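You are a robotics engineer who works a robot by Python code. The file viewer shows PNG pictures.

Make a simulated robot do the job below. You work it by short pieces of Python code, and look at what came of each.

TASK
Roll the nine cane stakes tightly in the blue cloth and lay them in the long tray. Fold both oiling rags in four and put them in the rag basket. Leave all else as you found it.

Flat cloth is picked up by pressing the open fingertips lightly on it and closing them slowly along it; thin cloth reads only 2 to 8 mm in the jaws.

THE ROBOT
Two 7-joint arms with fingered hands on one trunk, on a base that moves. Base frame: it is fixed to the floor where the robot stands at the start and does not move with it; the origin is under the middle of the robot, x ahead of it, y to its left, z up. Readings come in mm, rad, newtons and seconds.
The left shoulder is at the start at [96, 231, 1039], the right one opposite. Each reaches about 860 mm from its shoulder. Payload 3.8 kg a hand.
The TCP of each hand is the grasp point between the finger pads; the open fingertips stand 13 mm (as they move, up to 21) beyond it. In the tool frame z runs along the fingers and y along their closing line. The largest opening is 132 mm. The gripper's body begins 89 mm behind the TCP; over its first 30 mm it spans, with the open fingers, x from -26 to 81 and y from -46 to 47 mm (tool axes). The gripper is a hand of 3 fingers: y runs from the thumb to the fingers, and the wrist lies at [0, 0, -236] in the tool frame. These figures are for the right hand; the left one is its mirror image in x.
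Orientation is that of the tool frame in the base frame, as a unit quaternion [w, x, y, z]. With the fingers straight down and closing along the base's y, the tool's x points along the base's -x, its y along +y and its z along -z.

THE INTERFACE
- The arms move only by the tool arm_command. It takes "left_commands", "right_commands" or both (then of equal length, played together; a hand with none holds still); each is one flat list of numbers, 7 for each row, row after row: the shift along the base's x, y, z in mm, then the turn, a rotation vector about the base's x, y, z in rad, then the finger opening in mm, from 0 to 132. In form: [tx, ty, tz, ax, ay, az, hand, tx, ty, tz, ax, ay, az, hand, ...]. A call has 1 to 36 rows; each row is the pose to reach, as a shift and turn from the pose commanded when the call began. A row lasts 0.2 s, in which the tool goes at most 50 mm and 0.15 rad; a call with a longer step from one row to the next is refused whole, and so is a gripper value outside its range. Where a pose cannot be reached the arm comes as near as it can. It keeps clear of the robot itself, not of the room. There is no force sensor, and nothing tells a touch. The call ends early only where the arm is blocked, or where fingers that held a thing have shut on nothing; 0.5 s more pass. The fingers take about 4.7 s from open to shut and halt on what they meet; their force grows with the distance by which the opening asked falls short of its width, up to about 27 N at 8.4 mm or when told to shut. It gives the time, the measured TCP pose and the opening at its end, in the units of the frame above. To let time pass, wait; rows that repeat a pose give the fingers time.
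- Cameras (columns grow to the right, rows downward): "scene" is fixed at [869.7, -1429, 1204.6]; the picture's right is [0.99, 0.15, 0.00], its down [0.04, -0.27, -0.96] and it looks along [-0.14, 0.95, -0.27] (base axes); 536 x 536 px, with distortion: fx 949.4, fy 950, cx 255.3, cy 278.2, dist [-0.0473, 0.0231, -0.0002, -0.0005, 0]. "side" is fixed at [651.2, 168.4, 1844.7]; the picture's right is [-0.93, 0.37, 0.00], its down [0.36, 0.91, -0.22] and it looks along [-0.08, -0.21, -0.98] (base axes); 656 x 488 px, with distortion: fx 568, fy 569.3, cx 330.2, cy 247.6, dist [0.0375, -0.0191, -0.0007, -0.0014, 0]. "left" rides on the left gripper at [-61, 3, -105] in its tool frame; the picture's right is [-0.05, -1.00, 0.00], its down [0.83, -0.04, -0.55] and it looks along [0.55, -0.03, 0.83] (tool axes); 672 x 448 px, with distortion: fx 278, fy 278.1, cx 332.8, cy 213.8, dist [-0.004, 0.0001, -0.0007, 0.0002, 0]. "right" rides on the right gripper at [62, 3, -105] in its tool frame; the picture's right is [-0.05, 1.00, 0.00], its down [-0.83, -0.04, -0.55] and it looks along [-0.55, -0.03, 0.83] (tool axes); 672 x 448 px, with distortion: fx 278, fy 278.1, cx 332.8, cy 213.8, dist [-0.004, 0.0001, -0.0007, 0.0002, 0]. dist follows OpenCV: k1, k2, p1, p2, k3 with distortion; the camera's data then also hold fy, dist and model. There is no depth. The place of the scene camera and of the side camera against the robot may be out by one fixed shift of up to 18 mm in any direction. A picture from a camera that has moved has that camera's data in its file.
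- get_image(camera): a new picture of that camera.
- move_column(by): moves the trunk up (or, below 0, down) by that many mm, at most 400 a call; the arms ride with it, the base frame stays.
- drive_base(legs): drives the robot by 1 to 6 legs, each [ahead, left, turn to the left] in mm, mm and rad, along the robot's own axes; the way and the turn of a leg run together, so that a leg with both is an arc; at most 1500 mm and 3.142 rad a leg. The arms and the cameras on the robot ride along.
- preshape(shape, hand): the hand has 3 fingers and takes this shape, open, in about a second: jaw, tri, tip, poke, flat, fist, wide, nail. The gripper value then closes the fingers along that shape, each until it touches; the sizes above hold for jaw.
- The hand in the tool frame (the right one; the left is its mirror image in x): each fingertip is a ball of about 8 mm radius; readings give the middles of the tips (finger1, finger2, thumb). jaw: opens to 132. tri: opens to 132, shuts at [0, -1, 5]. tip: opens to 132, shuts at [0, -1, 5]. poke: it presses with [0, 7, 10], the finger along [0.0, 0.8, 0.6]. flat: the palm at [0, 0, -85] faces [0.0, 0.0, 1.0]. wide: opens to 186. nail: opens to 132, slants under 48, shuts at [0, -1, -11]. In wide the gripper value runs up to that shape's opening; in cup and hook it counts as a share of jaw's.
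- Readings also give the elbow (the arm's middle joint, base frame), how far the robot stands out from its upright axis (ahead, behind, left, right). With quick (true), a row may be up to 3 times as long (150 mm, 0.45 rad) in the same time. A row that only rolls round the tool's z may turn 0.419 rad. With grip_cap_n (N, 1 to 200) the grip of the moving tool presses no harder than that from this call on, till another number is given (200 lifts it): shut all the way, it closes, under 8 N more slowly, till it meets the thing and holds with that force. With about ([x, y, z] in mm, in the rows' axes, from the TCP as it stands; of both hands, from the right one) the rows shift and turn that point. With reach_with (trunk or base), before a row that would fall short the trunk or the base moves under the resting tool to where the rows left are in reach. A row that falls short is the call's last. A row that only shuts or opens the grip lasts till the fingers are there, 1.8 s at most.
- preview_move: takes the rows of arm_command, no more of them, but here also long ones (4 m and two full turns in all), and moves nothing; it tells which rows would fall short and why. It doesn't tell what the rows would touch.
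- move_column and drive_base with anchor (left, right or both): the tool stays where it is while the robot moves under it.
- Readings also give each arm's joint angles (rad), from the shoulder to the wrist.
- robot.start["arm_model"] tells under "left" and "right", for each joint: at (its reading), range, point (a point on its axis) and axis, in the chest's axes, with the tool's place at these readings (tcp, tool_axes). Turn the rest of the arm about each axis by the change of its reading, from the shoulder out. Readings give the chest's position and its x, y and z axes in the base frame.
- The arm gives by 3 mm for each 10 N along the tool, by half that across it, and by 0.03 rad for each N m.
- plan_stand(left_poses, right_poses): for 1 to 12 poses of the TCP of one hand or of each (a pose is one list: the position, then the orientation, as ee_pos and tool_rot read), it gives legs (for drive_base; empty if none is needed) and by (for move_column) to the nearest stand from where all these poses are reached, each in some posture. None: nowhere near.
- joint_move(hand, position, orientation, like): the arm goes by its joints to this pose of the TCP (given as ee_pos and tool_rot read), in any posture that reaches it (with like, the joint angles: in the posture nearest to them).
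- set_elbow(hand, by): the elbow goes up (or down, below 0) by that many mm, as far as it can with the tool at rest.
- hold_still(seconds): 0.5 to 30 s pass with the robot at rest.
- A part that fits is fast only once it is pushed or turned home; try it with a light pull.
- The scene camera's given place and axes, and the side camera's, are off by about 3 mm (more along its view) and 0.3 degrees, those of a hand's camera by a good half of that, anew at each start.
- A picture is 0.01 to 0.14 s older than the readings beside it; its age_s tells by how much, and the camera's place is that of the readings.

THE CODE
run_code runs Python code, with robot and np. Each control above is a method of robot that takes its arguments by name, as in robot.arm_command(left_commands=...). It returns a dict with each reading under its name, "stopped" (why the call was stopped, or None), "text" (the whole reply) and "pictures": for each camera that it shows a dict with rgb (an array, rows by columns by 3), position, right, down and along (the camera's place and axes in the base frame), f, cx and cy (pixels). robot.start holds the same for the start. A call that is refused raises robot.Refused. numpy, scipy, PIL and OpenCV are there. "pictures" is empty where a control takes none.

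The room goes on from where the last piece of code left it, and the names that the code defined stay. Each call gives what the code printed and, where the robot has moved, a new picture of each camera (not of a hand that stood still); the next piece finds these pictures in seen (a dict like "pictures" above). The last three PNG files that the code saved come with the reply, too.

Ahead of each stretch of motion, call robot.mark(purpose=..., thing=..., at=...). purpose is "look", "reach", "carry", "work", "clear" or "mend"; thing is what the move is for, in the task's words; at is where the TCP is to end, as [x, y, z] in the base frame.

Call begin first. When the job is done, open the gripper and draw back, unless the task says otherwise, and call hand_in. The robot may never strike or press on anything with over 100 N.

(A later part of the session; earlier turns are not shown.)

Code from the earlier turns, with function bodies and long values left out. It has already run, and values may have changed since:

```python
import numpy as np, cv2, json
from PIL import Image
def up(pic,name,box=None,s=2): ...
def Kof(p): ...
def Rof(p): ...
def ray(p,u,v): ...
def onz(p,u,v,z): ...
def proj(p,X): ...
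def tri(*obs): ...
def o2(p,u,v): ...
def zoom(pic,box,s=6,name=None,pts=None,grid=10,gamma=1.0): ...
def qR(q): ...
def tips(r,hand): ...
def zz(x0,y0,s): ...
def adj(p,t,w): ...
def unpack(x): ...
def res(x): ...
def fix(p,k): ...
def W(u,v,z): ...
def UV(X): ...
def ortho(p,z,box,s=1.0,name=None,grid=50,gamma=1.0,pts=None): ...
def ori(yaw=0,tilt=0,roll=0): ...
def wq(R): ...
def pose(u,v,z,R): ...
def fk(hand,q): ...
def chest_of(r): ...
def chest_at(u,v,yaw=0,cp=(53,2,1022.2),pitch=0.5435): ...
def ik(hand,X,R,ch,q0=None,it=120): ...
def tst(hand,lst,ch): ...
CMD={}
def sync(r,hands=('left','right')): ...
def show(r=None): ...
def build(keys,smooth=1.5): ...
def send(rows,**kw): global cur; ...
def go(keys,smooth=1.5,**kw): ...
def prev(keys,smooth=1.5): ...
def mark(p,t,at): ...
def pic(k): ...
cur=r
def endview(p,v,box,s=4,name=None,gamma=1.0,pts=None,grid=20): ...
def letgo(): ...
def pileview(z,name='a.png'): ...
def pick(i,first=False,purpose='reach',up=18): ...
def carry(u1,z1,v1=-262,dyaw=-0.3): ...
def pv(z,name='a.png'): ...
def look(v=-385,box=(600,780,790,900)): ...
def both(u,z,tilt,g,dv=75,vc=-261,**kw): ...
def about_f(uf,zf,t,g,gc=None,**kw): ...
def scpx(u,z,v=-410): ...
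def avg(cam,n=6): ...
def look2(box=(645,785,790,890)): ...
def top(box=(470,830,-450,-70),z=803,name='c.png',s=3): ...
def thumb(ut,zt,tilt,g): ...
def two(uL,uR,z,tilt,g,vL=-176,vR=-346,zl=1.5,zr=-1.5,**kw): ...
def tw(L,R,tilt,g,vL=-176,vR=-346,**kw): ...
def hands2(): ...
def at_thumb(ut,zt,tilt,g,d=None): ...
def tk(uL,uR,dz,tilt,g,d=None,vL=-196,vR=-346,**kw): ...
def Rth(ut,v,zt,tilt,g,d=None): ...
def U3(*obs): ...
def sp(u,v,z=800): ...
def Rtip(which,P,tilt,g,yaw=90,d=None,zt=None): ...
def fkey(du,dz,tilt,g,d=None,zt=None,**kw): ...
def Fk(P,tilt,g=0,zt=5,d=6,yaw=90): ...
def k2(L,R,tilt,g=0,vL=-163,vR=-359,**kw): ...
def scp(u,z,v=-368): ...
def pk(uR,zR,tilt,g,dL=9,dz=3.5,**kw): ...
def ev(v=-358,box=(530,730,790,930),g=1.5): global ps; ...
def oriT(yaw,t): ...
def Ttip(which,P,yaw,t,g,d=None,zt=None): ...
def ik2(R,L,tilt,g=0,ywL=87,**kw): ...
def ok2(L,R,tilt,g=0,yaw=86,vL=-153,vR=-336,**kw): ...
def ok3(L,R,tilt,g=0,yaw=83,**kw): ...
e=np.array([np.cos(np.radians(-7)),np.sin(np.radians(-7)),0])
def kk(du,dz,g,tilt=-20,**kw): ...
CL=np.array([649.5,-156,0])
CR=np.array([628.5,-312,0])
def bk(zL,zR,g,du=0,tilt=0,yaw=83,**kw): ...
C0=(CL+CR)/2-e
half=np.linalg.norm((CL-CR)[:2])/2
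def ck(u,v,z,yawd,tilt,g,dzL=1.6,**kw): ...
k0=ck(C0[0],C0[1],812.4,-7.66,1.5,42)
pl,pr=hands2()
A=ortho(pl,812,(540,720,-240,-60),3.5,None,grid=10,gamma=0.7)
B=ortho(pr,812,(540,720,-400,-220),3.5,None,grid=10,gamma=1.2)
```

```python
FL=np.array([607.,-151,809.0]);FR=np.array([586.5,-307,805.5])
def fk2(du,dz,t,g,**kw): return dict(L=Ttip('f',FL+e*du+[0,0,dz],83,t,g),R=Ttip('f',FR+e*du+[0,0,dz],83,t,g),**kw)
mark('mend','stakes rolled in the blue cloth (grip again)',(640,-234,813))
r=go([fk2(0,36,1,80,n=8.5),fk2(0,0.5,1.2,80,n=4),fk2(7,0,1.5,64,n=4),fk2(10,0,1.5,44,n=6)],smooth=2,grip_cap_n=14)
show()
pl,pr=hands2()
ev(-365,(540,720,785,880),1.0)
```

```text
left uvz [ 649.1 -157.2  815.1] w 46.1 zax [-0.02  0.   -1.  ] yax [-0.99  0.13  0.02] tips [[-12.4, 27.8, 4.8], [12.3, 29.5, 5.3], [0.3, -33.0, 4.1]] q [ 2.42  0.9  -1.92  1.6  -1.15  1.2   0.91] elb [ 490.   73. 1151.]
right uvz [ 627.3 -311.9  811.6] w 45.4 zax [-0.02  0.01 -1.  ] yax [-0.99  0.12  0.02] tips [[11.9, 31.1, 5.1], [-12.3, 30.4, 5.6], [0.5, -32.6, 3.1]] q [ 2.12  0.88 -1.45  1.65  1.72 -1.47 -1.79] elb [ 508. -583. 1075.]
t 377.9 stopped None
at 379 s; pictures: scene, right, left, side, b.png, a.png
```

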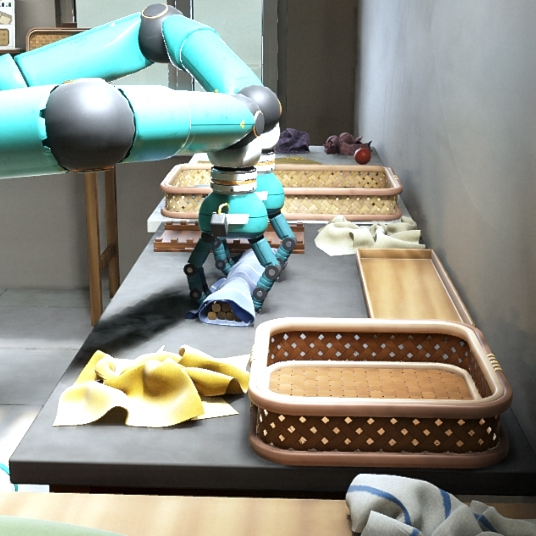

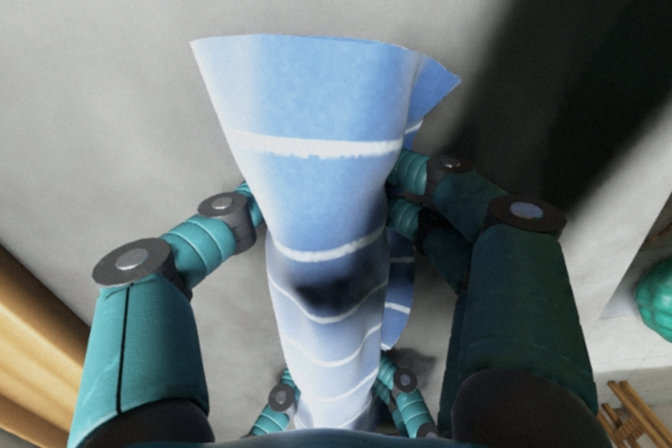

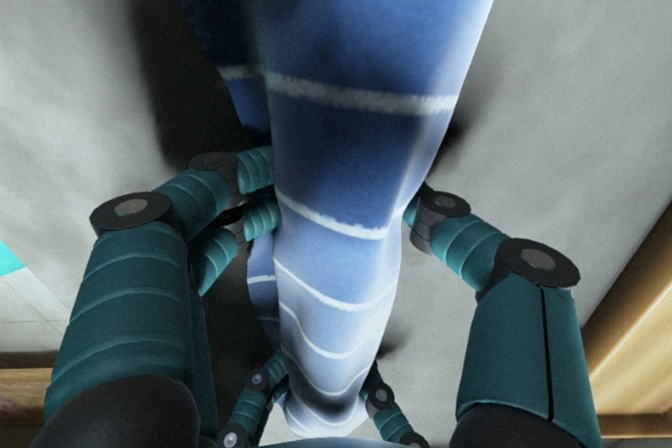

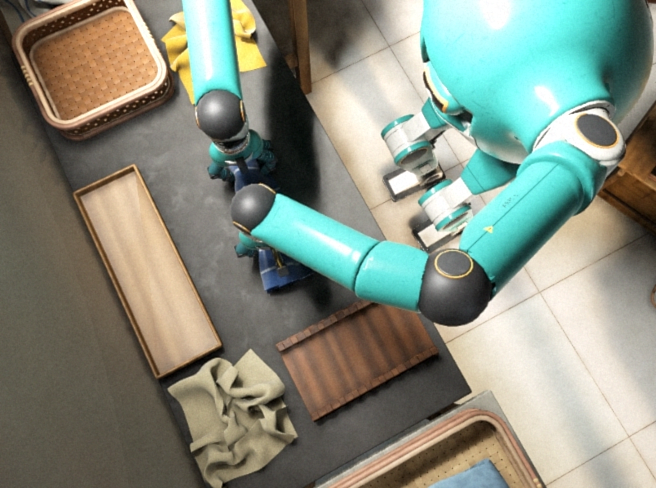

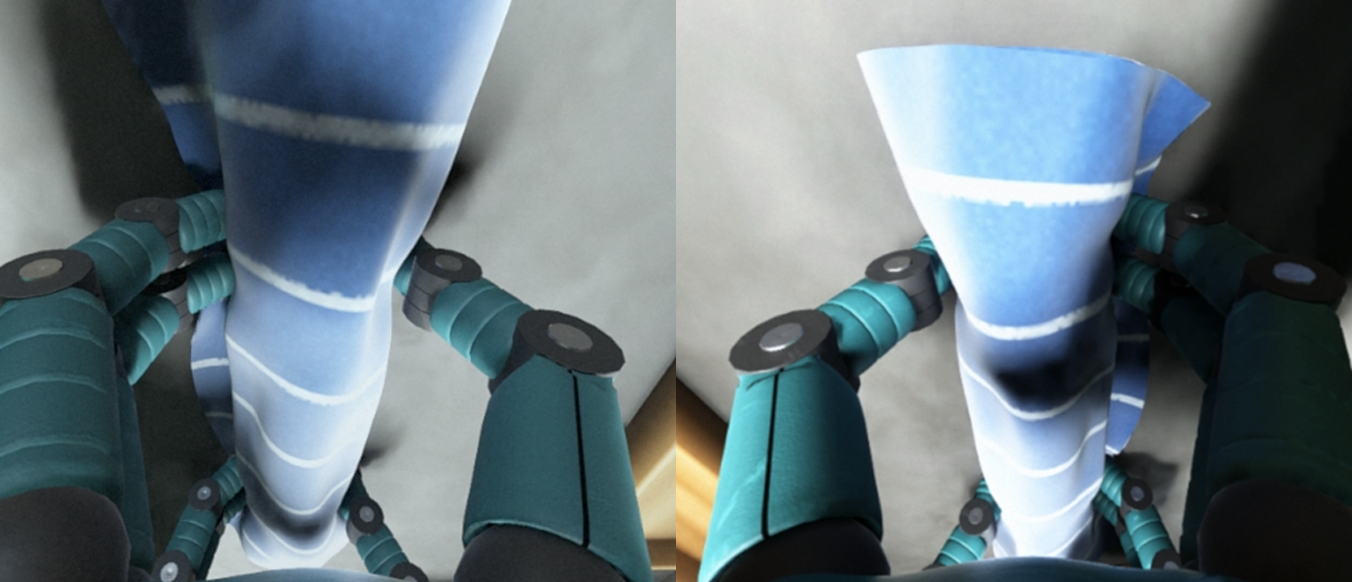

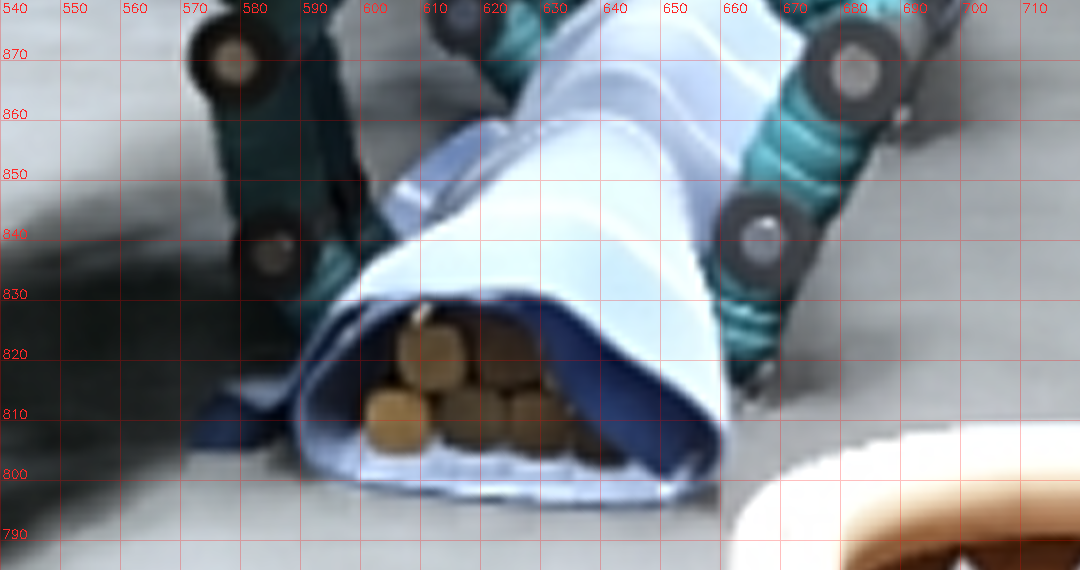

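```python
r=go([fk2(13,0,1.5,32,n=4),fk2(16,0,1.5,18,n=5)],grip_cap_n=16)
show()
pl,pr=hands2()
ev(-365,(540,720,785,880),1.0)
```

```text
left uvz [ 642.2 -156.5  816.1] w 43.2 zax [-0.02 -0.   -1.  ] yax [-0.99  0.13  0.02] tips [[-12.3, 26.9, 5.0], [12.1, 26.6, 3.8], [0.0, -30.9, 3.6]] q [ 2.43  0.91 -1.92  1.63 -1.15  1.2   0.93] elb [ 488.   76. 1153.]
right uvz [ 620.3 -311.2  811.6] w 43.6 zax [-0.03  0.01 -1.  ] yax [-0.99  0.12  0.03] tips [[12.1, 29.2, 5.5], [-12.3, 30.4, 5.6], [-0.1, -29.3, 3.5]] q [ 2.12  0.88 -1.44  1.68  1.72 -1.47 -1.77] elb [ 507. -585. 1076.]
t 386.6 stopped None
at 388 s; pictures: scene, right, left, side, b.png, a.png
```

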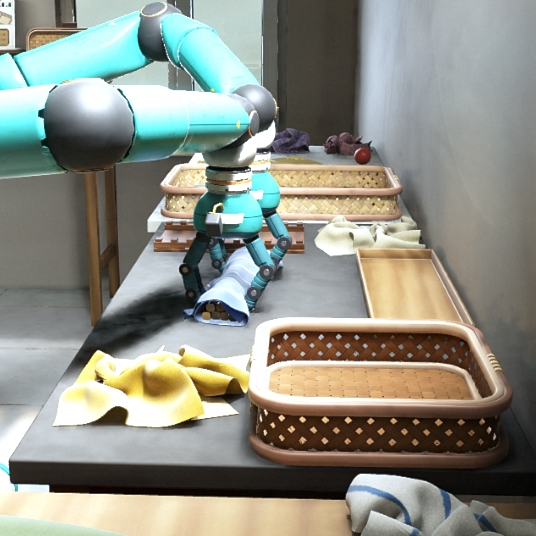

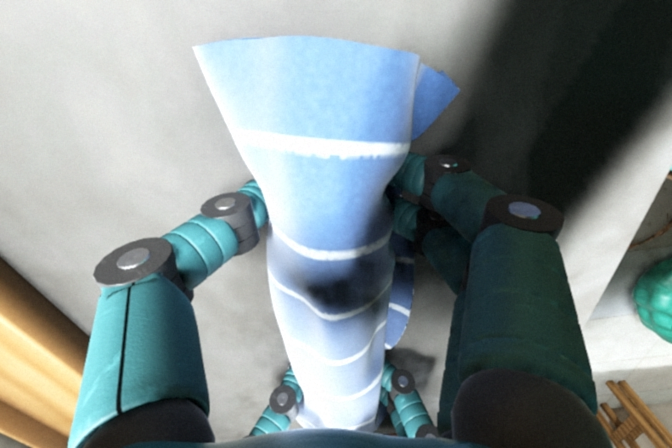

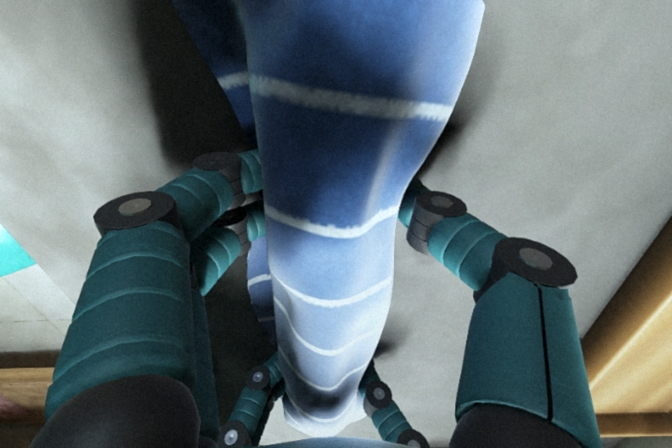

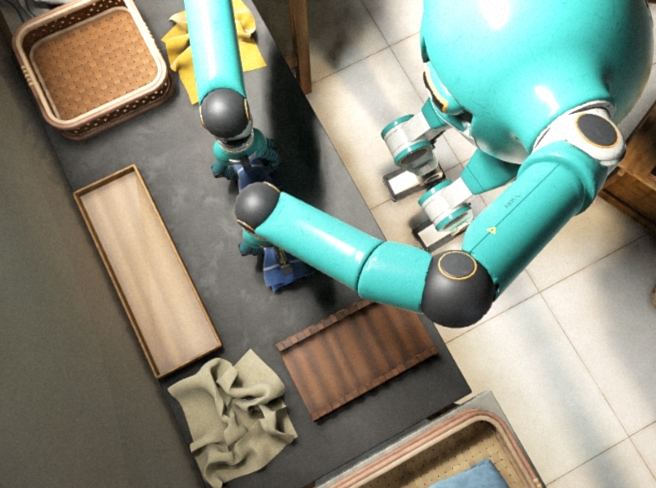

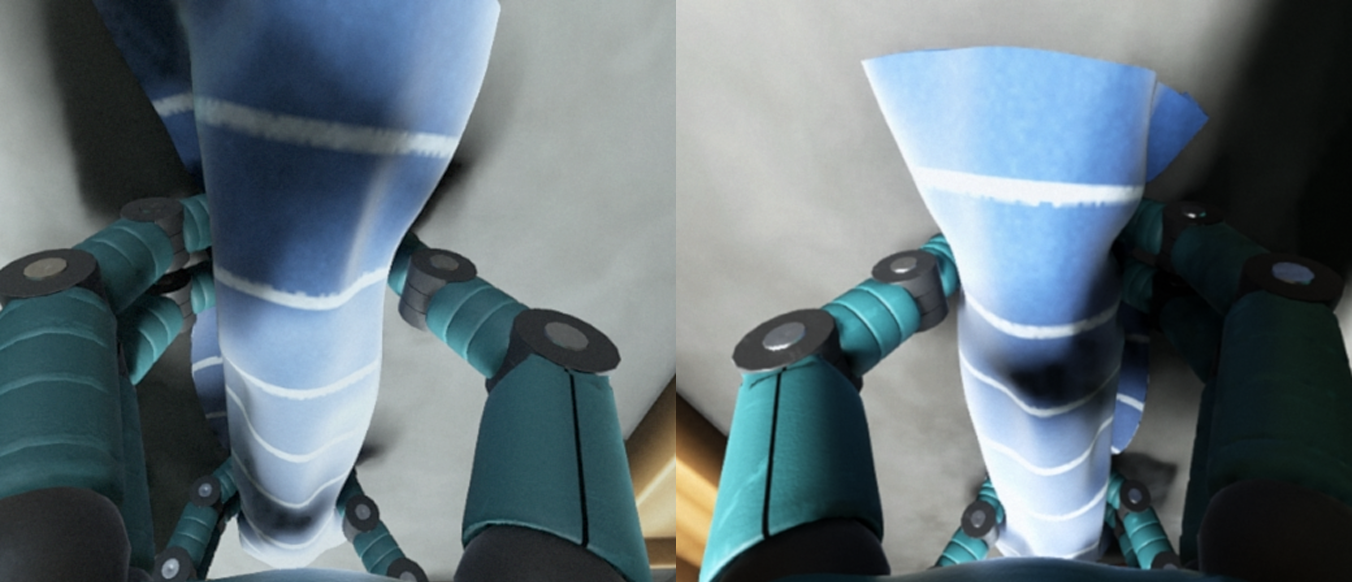

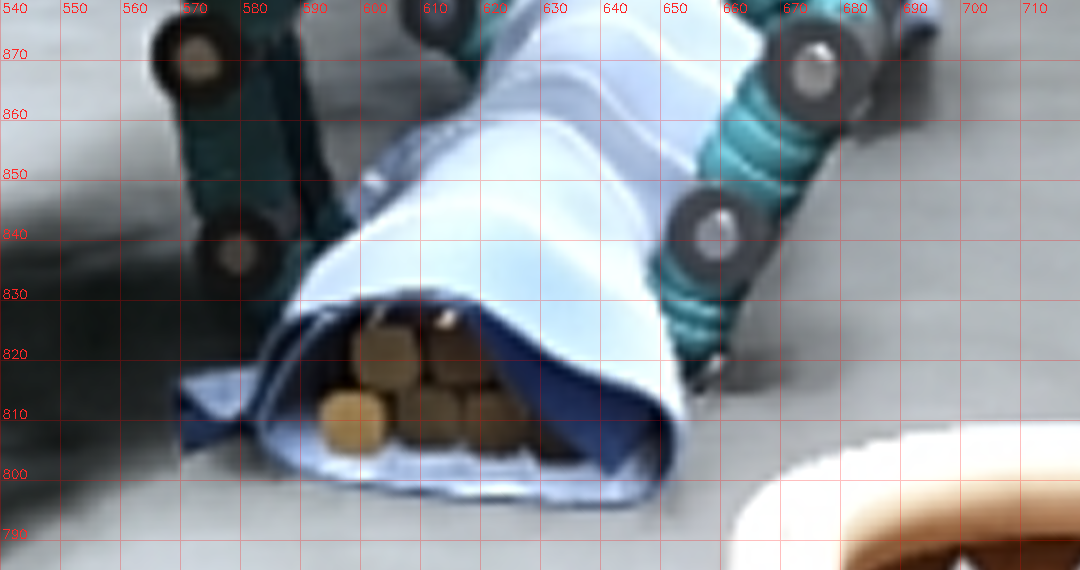

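```python
A=ortho(pl,803,(560,700,-250,-90),4.2,None,grid=10,gamma=0.55);B=ortho(pr,803,(550,690,-380,-220),4.2,None,grid=10,gamma=0.7)
Image.fromarray(np.hstack([A,B])).save('b.png')
Image.fromarray(np.hstack([zoom(pl,(150,20,350,420),2.6,gamma=0.5,grid=0),zoom(pr,(320,20,520,420),2.6,gamma=0.55,grid=0)])).save('c.png')
for hd in('left','right'): print(hd,[UV(x).round(1) for x in tips(cur,hd)])
ev(-355,(570,670,790,860),0.55)
```

```text
left [array([ 617. , -140.9,  811.6]), array([ 614.2, -165.2,  812.9]), array([ 672.8, -160.4,  811.8])]
right [array([ 589.8, -319.7,  806.8]), array([ 591.5, -295.4,  806.9]), array([ 649.4, -314.5,  807.3])]
at 389 s; pictures: b.png, c.png, a.png
```

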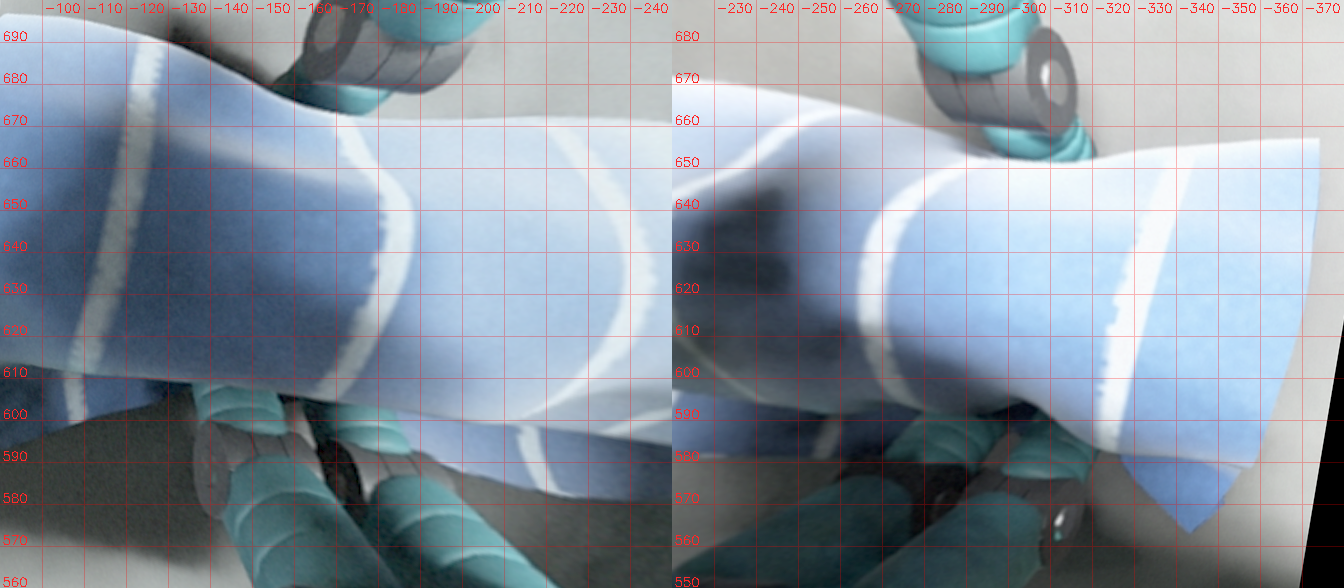

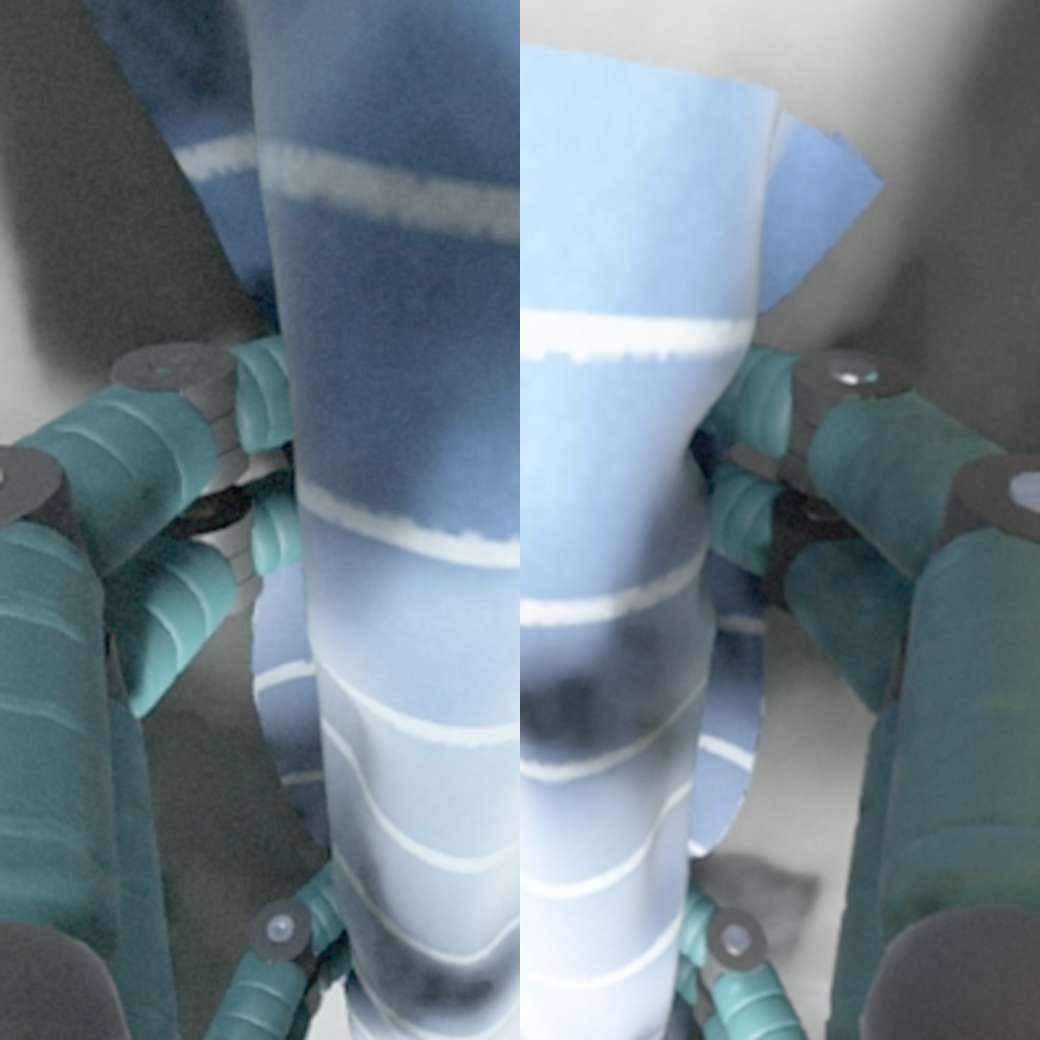

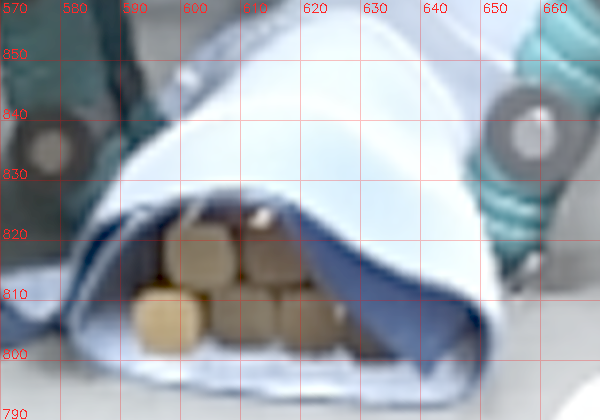

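```python
CMD['right'][2]=42
FR=np.array([590.0,-307.5,804.5])
def rk(du,dz,t,g,**kw): return dict(R=Ttip('f',FR+e*du+[0,0,dz],83,t,g),**kw)
mark('work','blue cloth (draw the wrap tight)',(600,-309,810))
r=go([rk(-0.5,2.2,1.2,46,n=1.5),rk(-2,2.0,-1.5,84,n=8.5),rk(-3,-0.5,-2,84,n=1.5),rk(-36,-0.5,-2,84,n=5)],smooth=1)
show()
pr=avg('right',3);pl=avg('left',3)
Image.fromarray(np.hstack([zoom(pl,(100,0,620,448),1.3,gamma=0.8,grid=0),zoom(pr,(50,0,570,448),1.3,gamma=0.8,grid=0)])).save('b.png')
ev(-360,(530,710,785,880),0.8)
```

```text
left uvz [ 642.1 -156.6  816.1] w 43.2 zax [-0.02 -0.   -1.  ] yax [-0.99  0.13  0.02] tips [[-12.3, 26.9, 5.0], [12.1, 26.6, 3.8], [0.0, -30.9, 3.6]] q [ 2.43  0.91 -1.92  1.63 -1.15  1.2   0.93] elb [ 488.   76. 1153.]
right uvz [ 604.7 -308.8  813.8] w 83.5 zax [ 0.03  0.   -1.  ] yax [-0.99  0.12 -0.03] tips [[11.6, 50.0, 6.1], [-12.1, 47.9, 5.8], [-0.3, -51.2, 4.3]] q [ 2.14  0.91 -1.46  1.79  1.68 -1.44 -1.67] elb [ 504. -591. 1083.]
t 392.8 stopped None
at 393 s; pictures: scene, right, side, b.png, a.png
```

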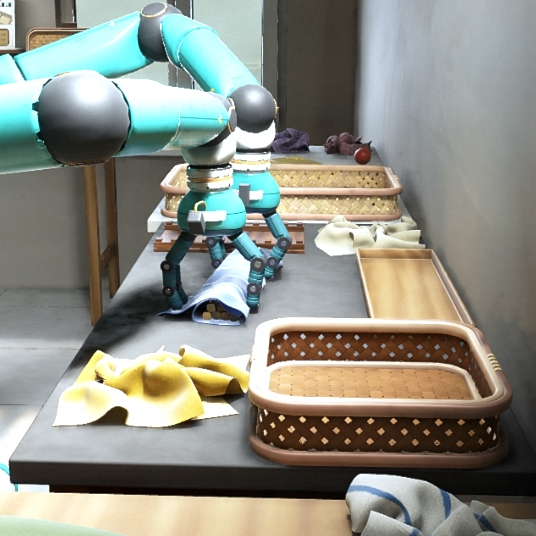

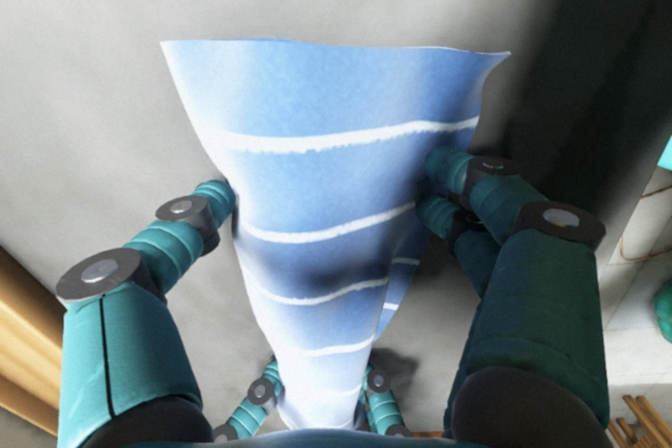

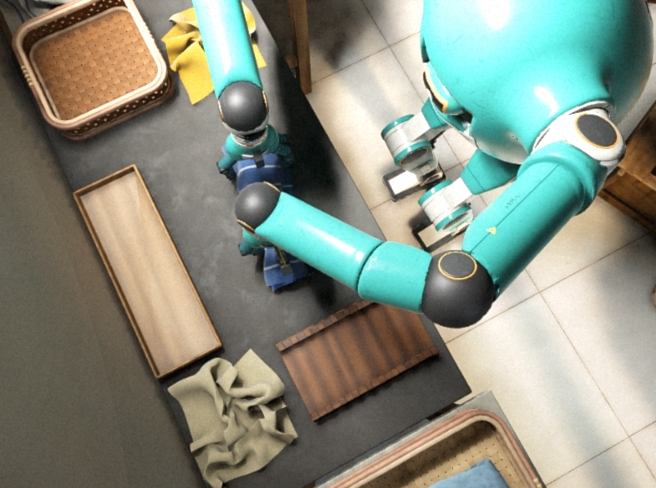

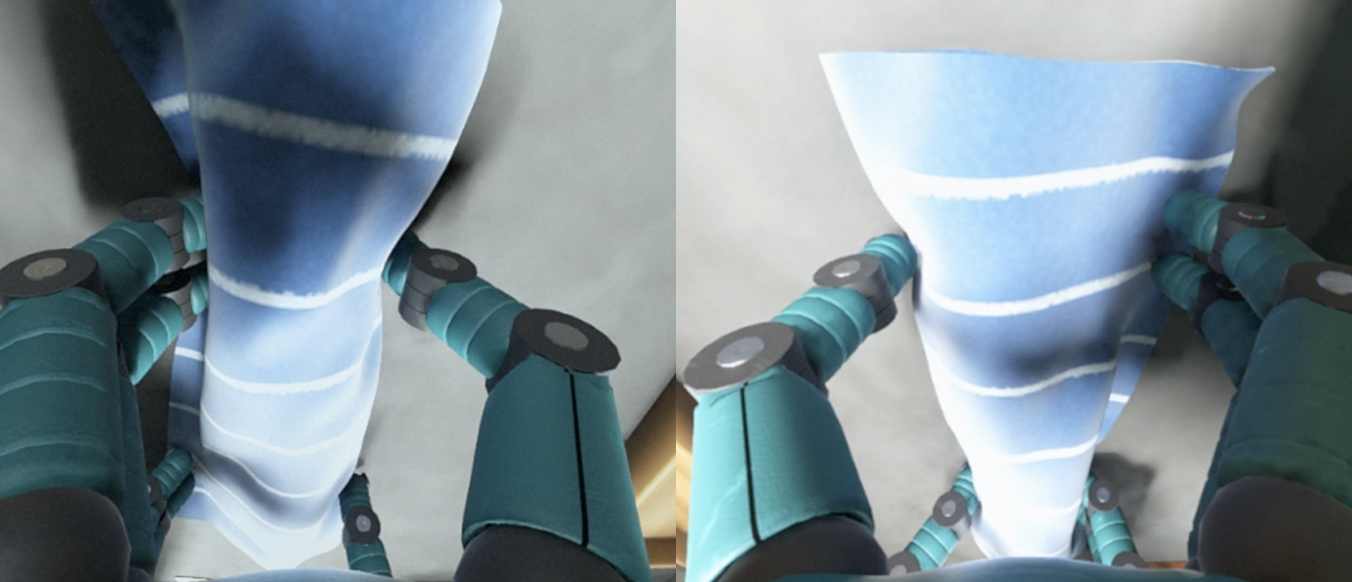

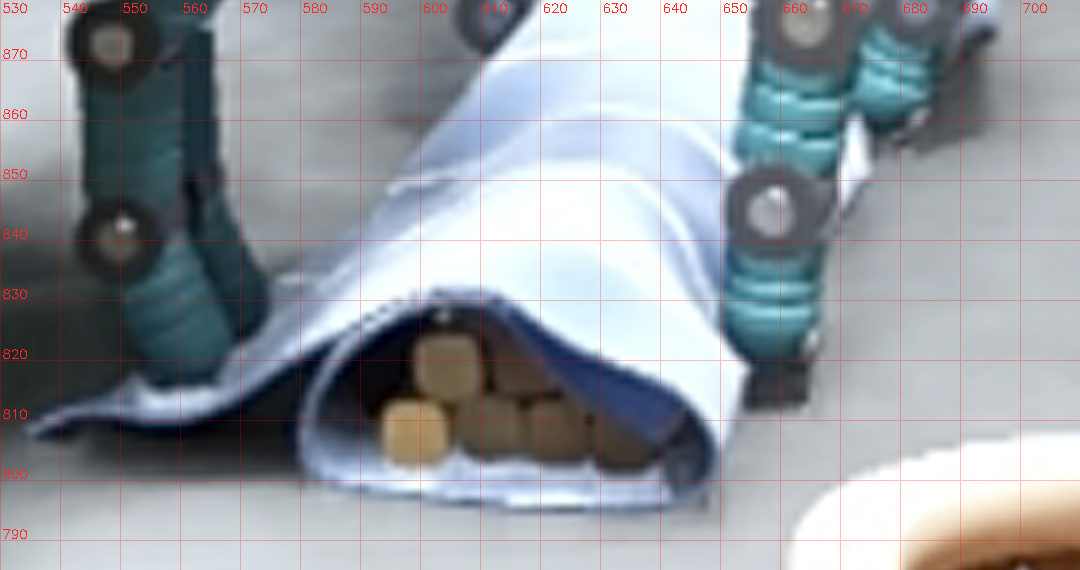

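```python
mark('work','blue cloth (pin the tightened wrap)',(620,-311,811))
r=go([rk(-39,-0.5,-2,84,n=1),rk(-38,12,2,82,n=1.5),rk(-22,23,2,68,n=3),rk(-9,21,1.5,56,n=2.5),rk(-8,1.5,1,55,n=3),rk(0,1.2,1.5,43.5,n=3)],smooth=1)
p_,R_,_=Ttip('f',FR+[0,0,1.2],83,1.5,43.5)
r=go([dict(R=(p_,R_,20),n=2)],smooth=0.5)
show()
pr=avg('right',3);pl=avg('left',3)
Image.fromarray(np.hstack([zoom(pl,(100,0,620,448),1.3,gamma=0.8,grid=0),zoom(pr,(50,0,570,448),1.3,gamma=0.8,grid=0)])).save('b.png')
ev(-360,(530,710,785,880),0.8)
```

```text
left uvz [ 641.6 -156.6  816.2] w 43.2 zax [-0.02 -0.   -1.  ] yax [-0.99  0.13  0.02] tips [[-12.3, 26.9, 5.0], [12.1, 26.6, 3.8], [0.0, -30.9, 3.6]] q [ 2.43  0.91 -1.92  1.63 -1.15  1.2   0.93] elb [ 488.   76. 1153.]
right uvz [ 619.3 -310.4  812.3] w 45.4 zax [-0.02  0.01 -1.  ] yax [-0.99  0.12  0.03] tips [[12.0, 30.4, 5.0], [-12.3, 30.7, 4.1], [0.6, -30.1, 3.0]] q [ 2.12  0.88 -1.44  1.68  1.72 -1.47 -1.77] elb [ 507. -585. 1075.]
t 397.2 stopped None
at 399 s; pictures: scene, right, side, b.png, a.png
```

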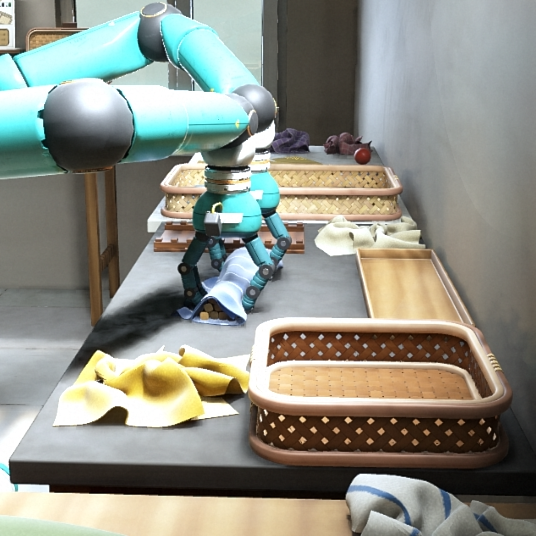

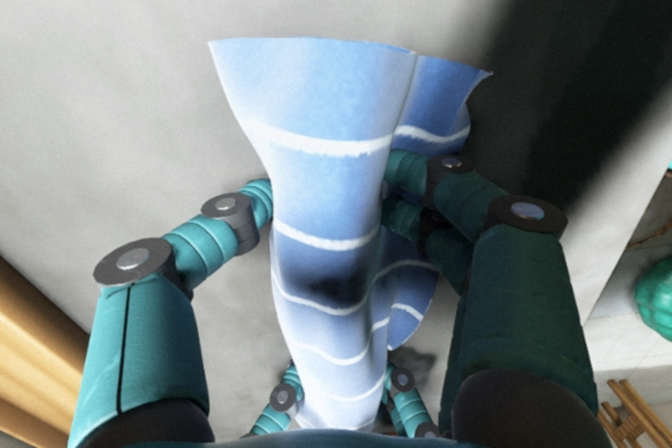

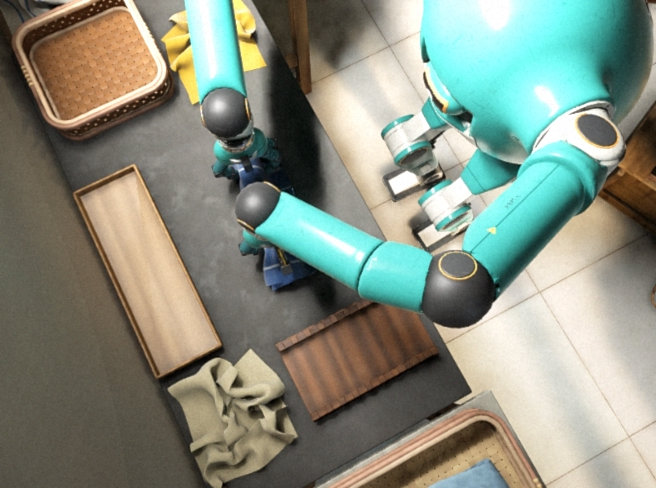

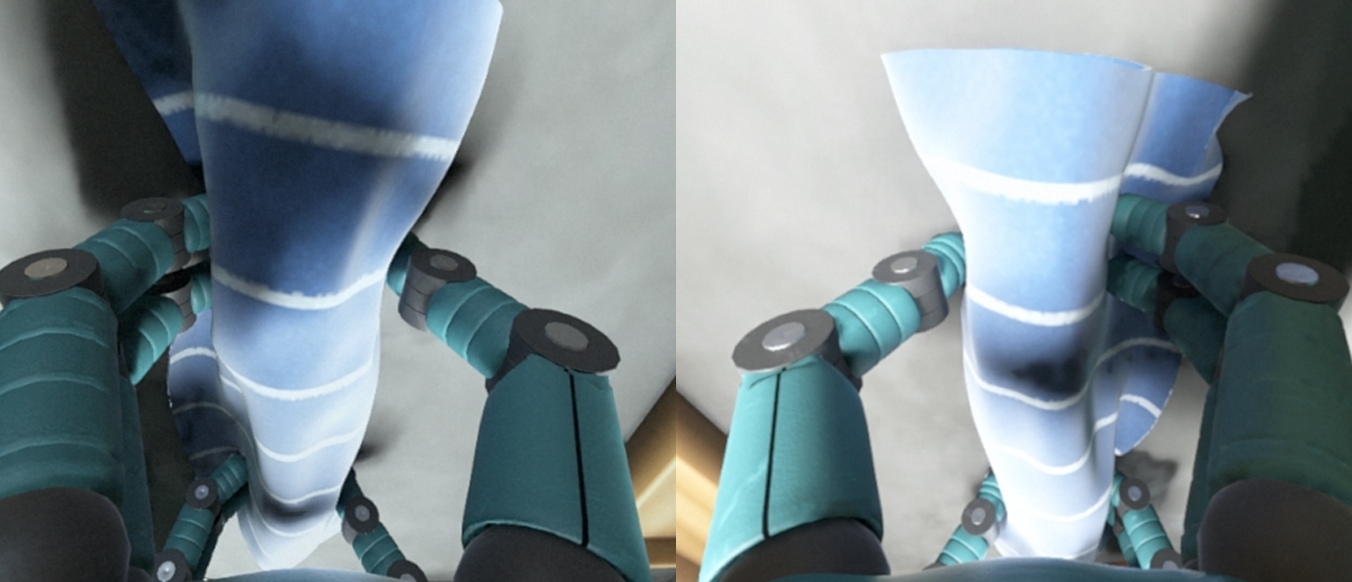

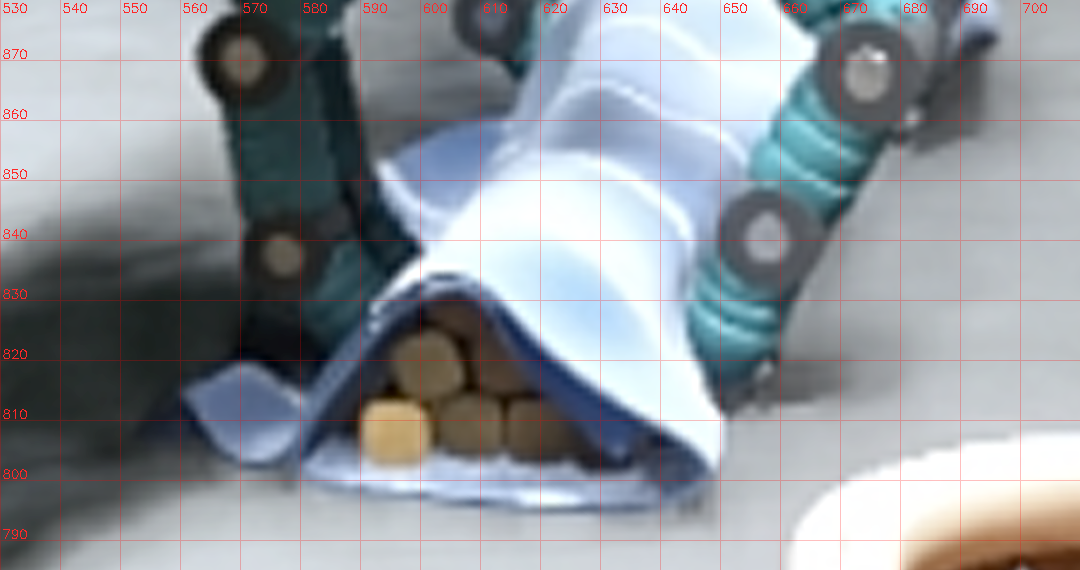

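```python
CMD['left'][2]=42
FL=np.array([614.0,-153.0,808.0])
def lk(du,dz,t,g,**kw): return dict(L=Ttip('f',FL+e*du+[0,0,dz],83,t,g),**kw)
print(lk(0,1.2,1.5,43.5)['L'][0])
mark('work','blue cloth (draw the wrap tight)',(628,-155,814))
r=go([lk(-1.5,2.2,1.2,46,n=1.5),lk(-2,2.0,-1.5,86,n=8.5),lk(-3,-0.5,-2,86,n=1.5),lk(-40,-0.5,-2,86,n=5.5)],smooth=1)
show()
pr=avg('right',3);pl=avg('left',3)
Image.fromarray(np.hstack([zoom(pl,(100,0,620,448),1.3,gamma=0.7,grid=0),zoom(pr,(50,0,570,448),1.3,gamma=1.0,grid=0)])).save('b.png')
ev(-360,(530,710,785,880),0.8)
```

```text
(np.float64(644.3921930878922), np.float64(-156.73169208317313), np.float64(813.3998897014877))
left uvz [ 626.5 -155.9  817.2] w 86.4 zax [ 0.03 -0.   -1.  ] yax [-0.99  0.13 -0.03] tips [[-12.1, 51.2, 6.4], [11.6, 49.9, 5.8], [0.3, -52.3, 4.5]] q [ 2.47  0.94 -1.94  1.75 -1.21  1.14  1.02] elb [ 480.   84. 1164.]
right uvz [ 619.4 -310.7  812.2] w 45.4 zax [-0.03  0.01 -1.  ] yax [-0.99  0.12  0.03] tips [[12.0, 30.4, 5.0], [-12.3, 30.7, 4.1], [0.6, -30.1, 3.0]] q [ 2.12  0.88 -1.44  1.68  1.72 -1.47 -1.77] elb [ 507. -585. 1075.]
t 402.8 stopped None
at 403 s; pictures: scene, left, side, b.png, a.png
```

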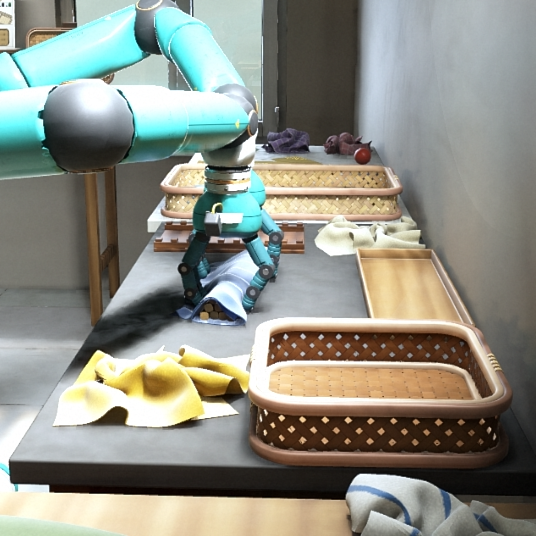

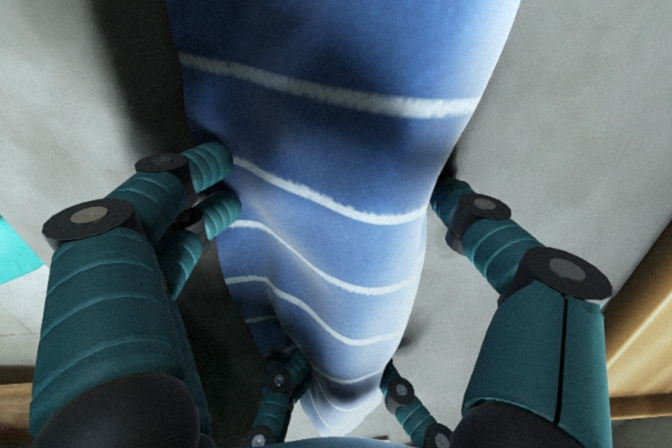

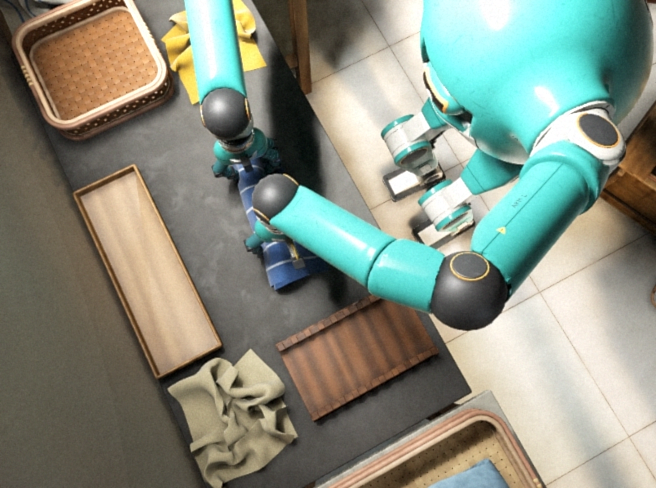

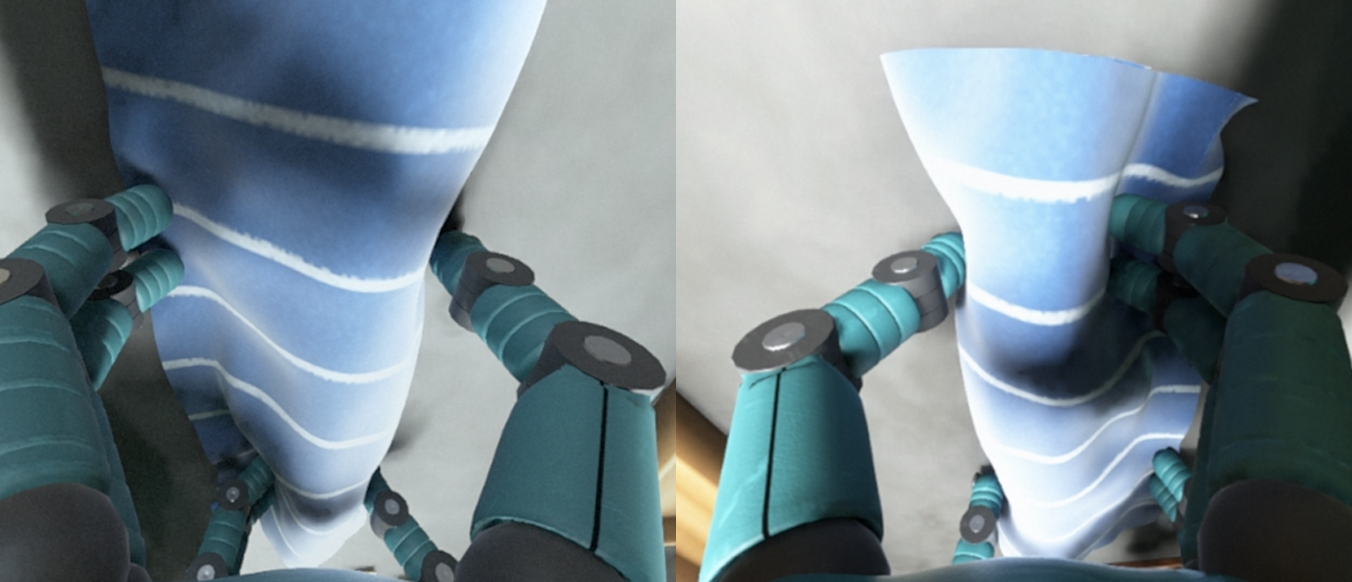

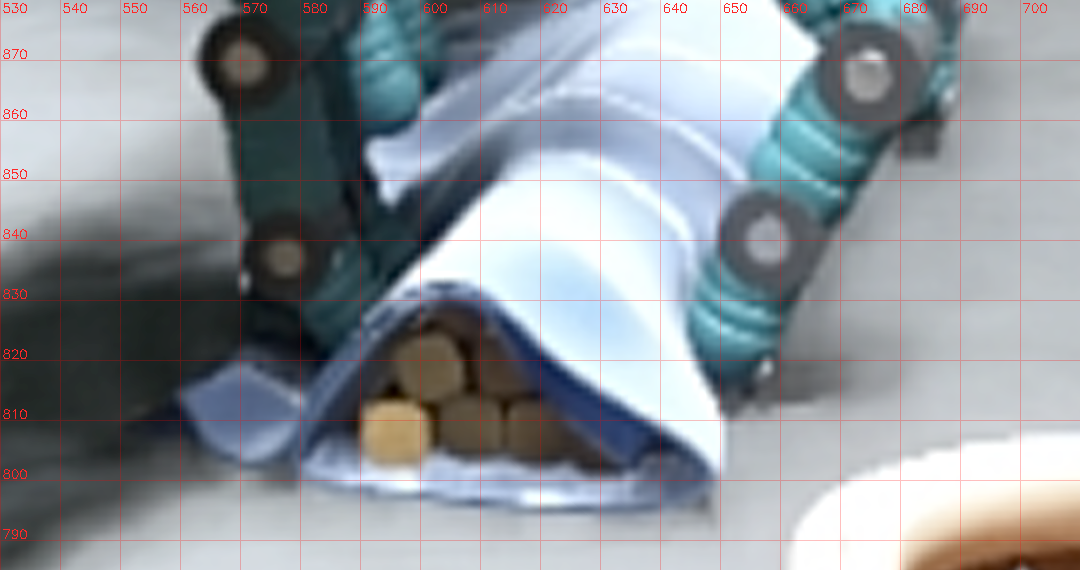

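```python
mark('work','blue cloth (pin the tightened wrap)',(642,-157,814))
r=go([lk(-47,-0.5,-2,86,n=1.5),lk(-44,12,2,85,n=1.5),lk(-25,24,2,69,n=3),lk(-10,22,1.5,56,n=2.5),lk(-9,1.5,1,55,n=3),lk(-1.5,1.0,1.5,43.5,n=3)],smooth=1)
p_,R_,_=lk(-1.5,1.0,1.5,43.5)['L']
r=go([dict(L=(p_,R_,20),n=2)],smooth=0.5)
show()
pr=avg('right',3);pl=avg('left',3)
Image.fromarray(np.hstack([zoom(pl,(100,0,620,448),1.3,gamma=0.7,grid=0),zoom(pr,(50,0,570,448),1.3,gamma=1.0,grid=0)])).save('b.png')
ev(-360,(530,710,785,880),0.8)
```

```text
left uvz [ 643.1 -157.7  815.6] w 43.9 zax [-0.03  0.   -1.  ] yax [-0.99  0.13  0.03] tips [[-12.0, 29.8, 4.8], [12.3, 30.9, 4.6], [-0.3, -29.1, 2.4]] q [ 2.43  0.9  -1.91  1.61 -1.14  1.21  0.92] elb [ 489.   73. 1151.]
right uvz [ 619.5 -310.8  812.2] w 44.6 zax [-0.02  0.01 -1.  ] yax [-0.99  0.12  0.02] tips [[12.0, 30.4, 5.0], [-12.3, 30.7, 4.1], [-0.2, -28.9, 2.2]] q [ 2.12  0.88 -1.44  1.68  1.72 -1.47 -1.77] elb [ 507. -585. 1075.]
t 407.5 stopped None
at 408 s; pictures: scene, left, side, b.png, a.png
```

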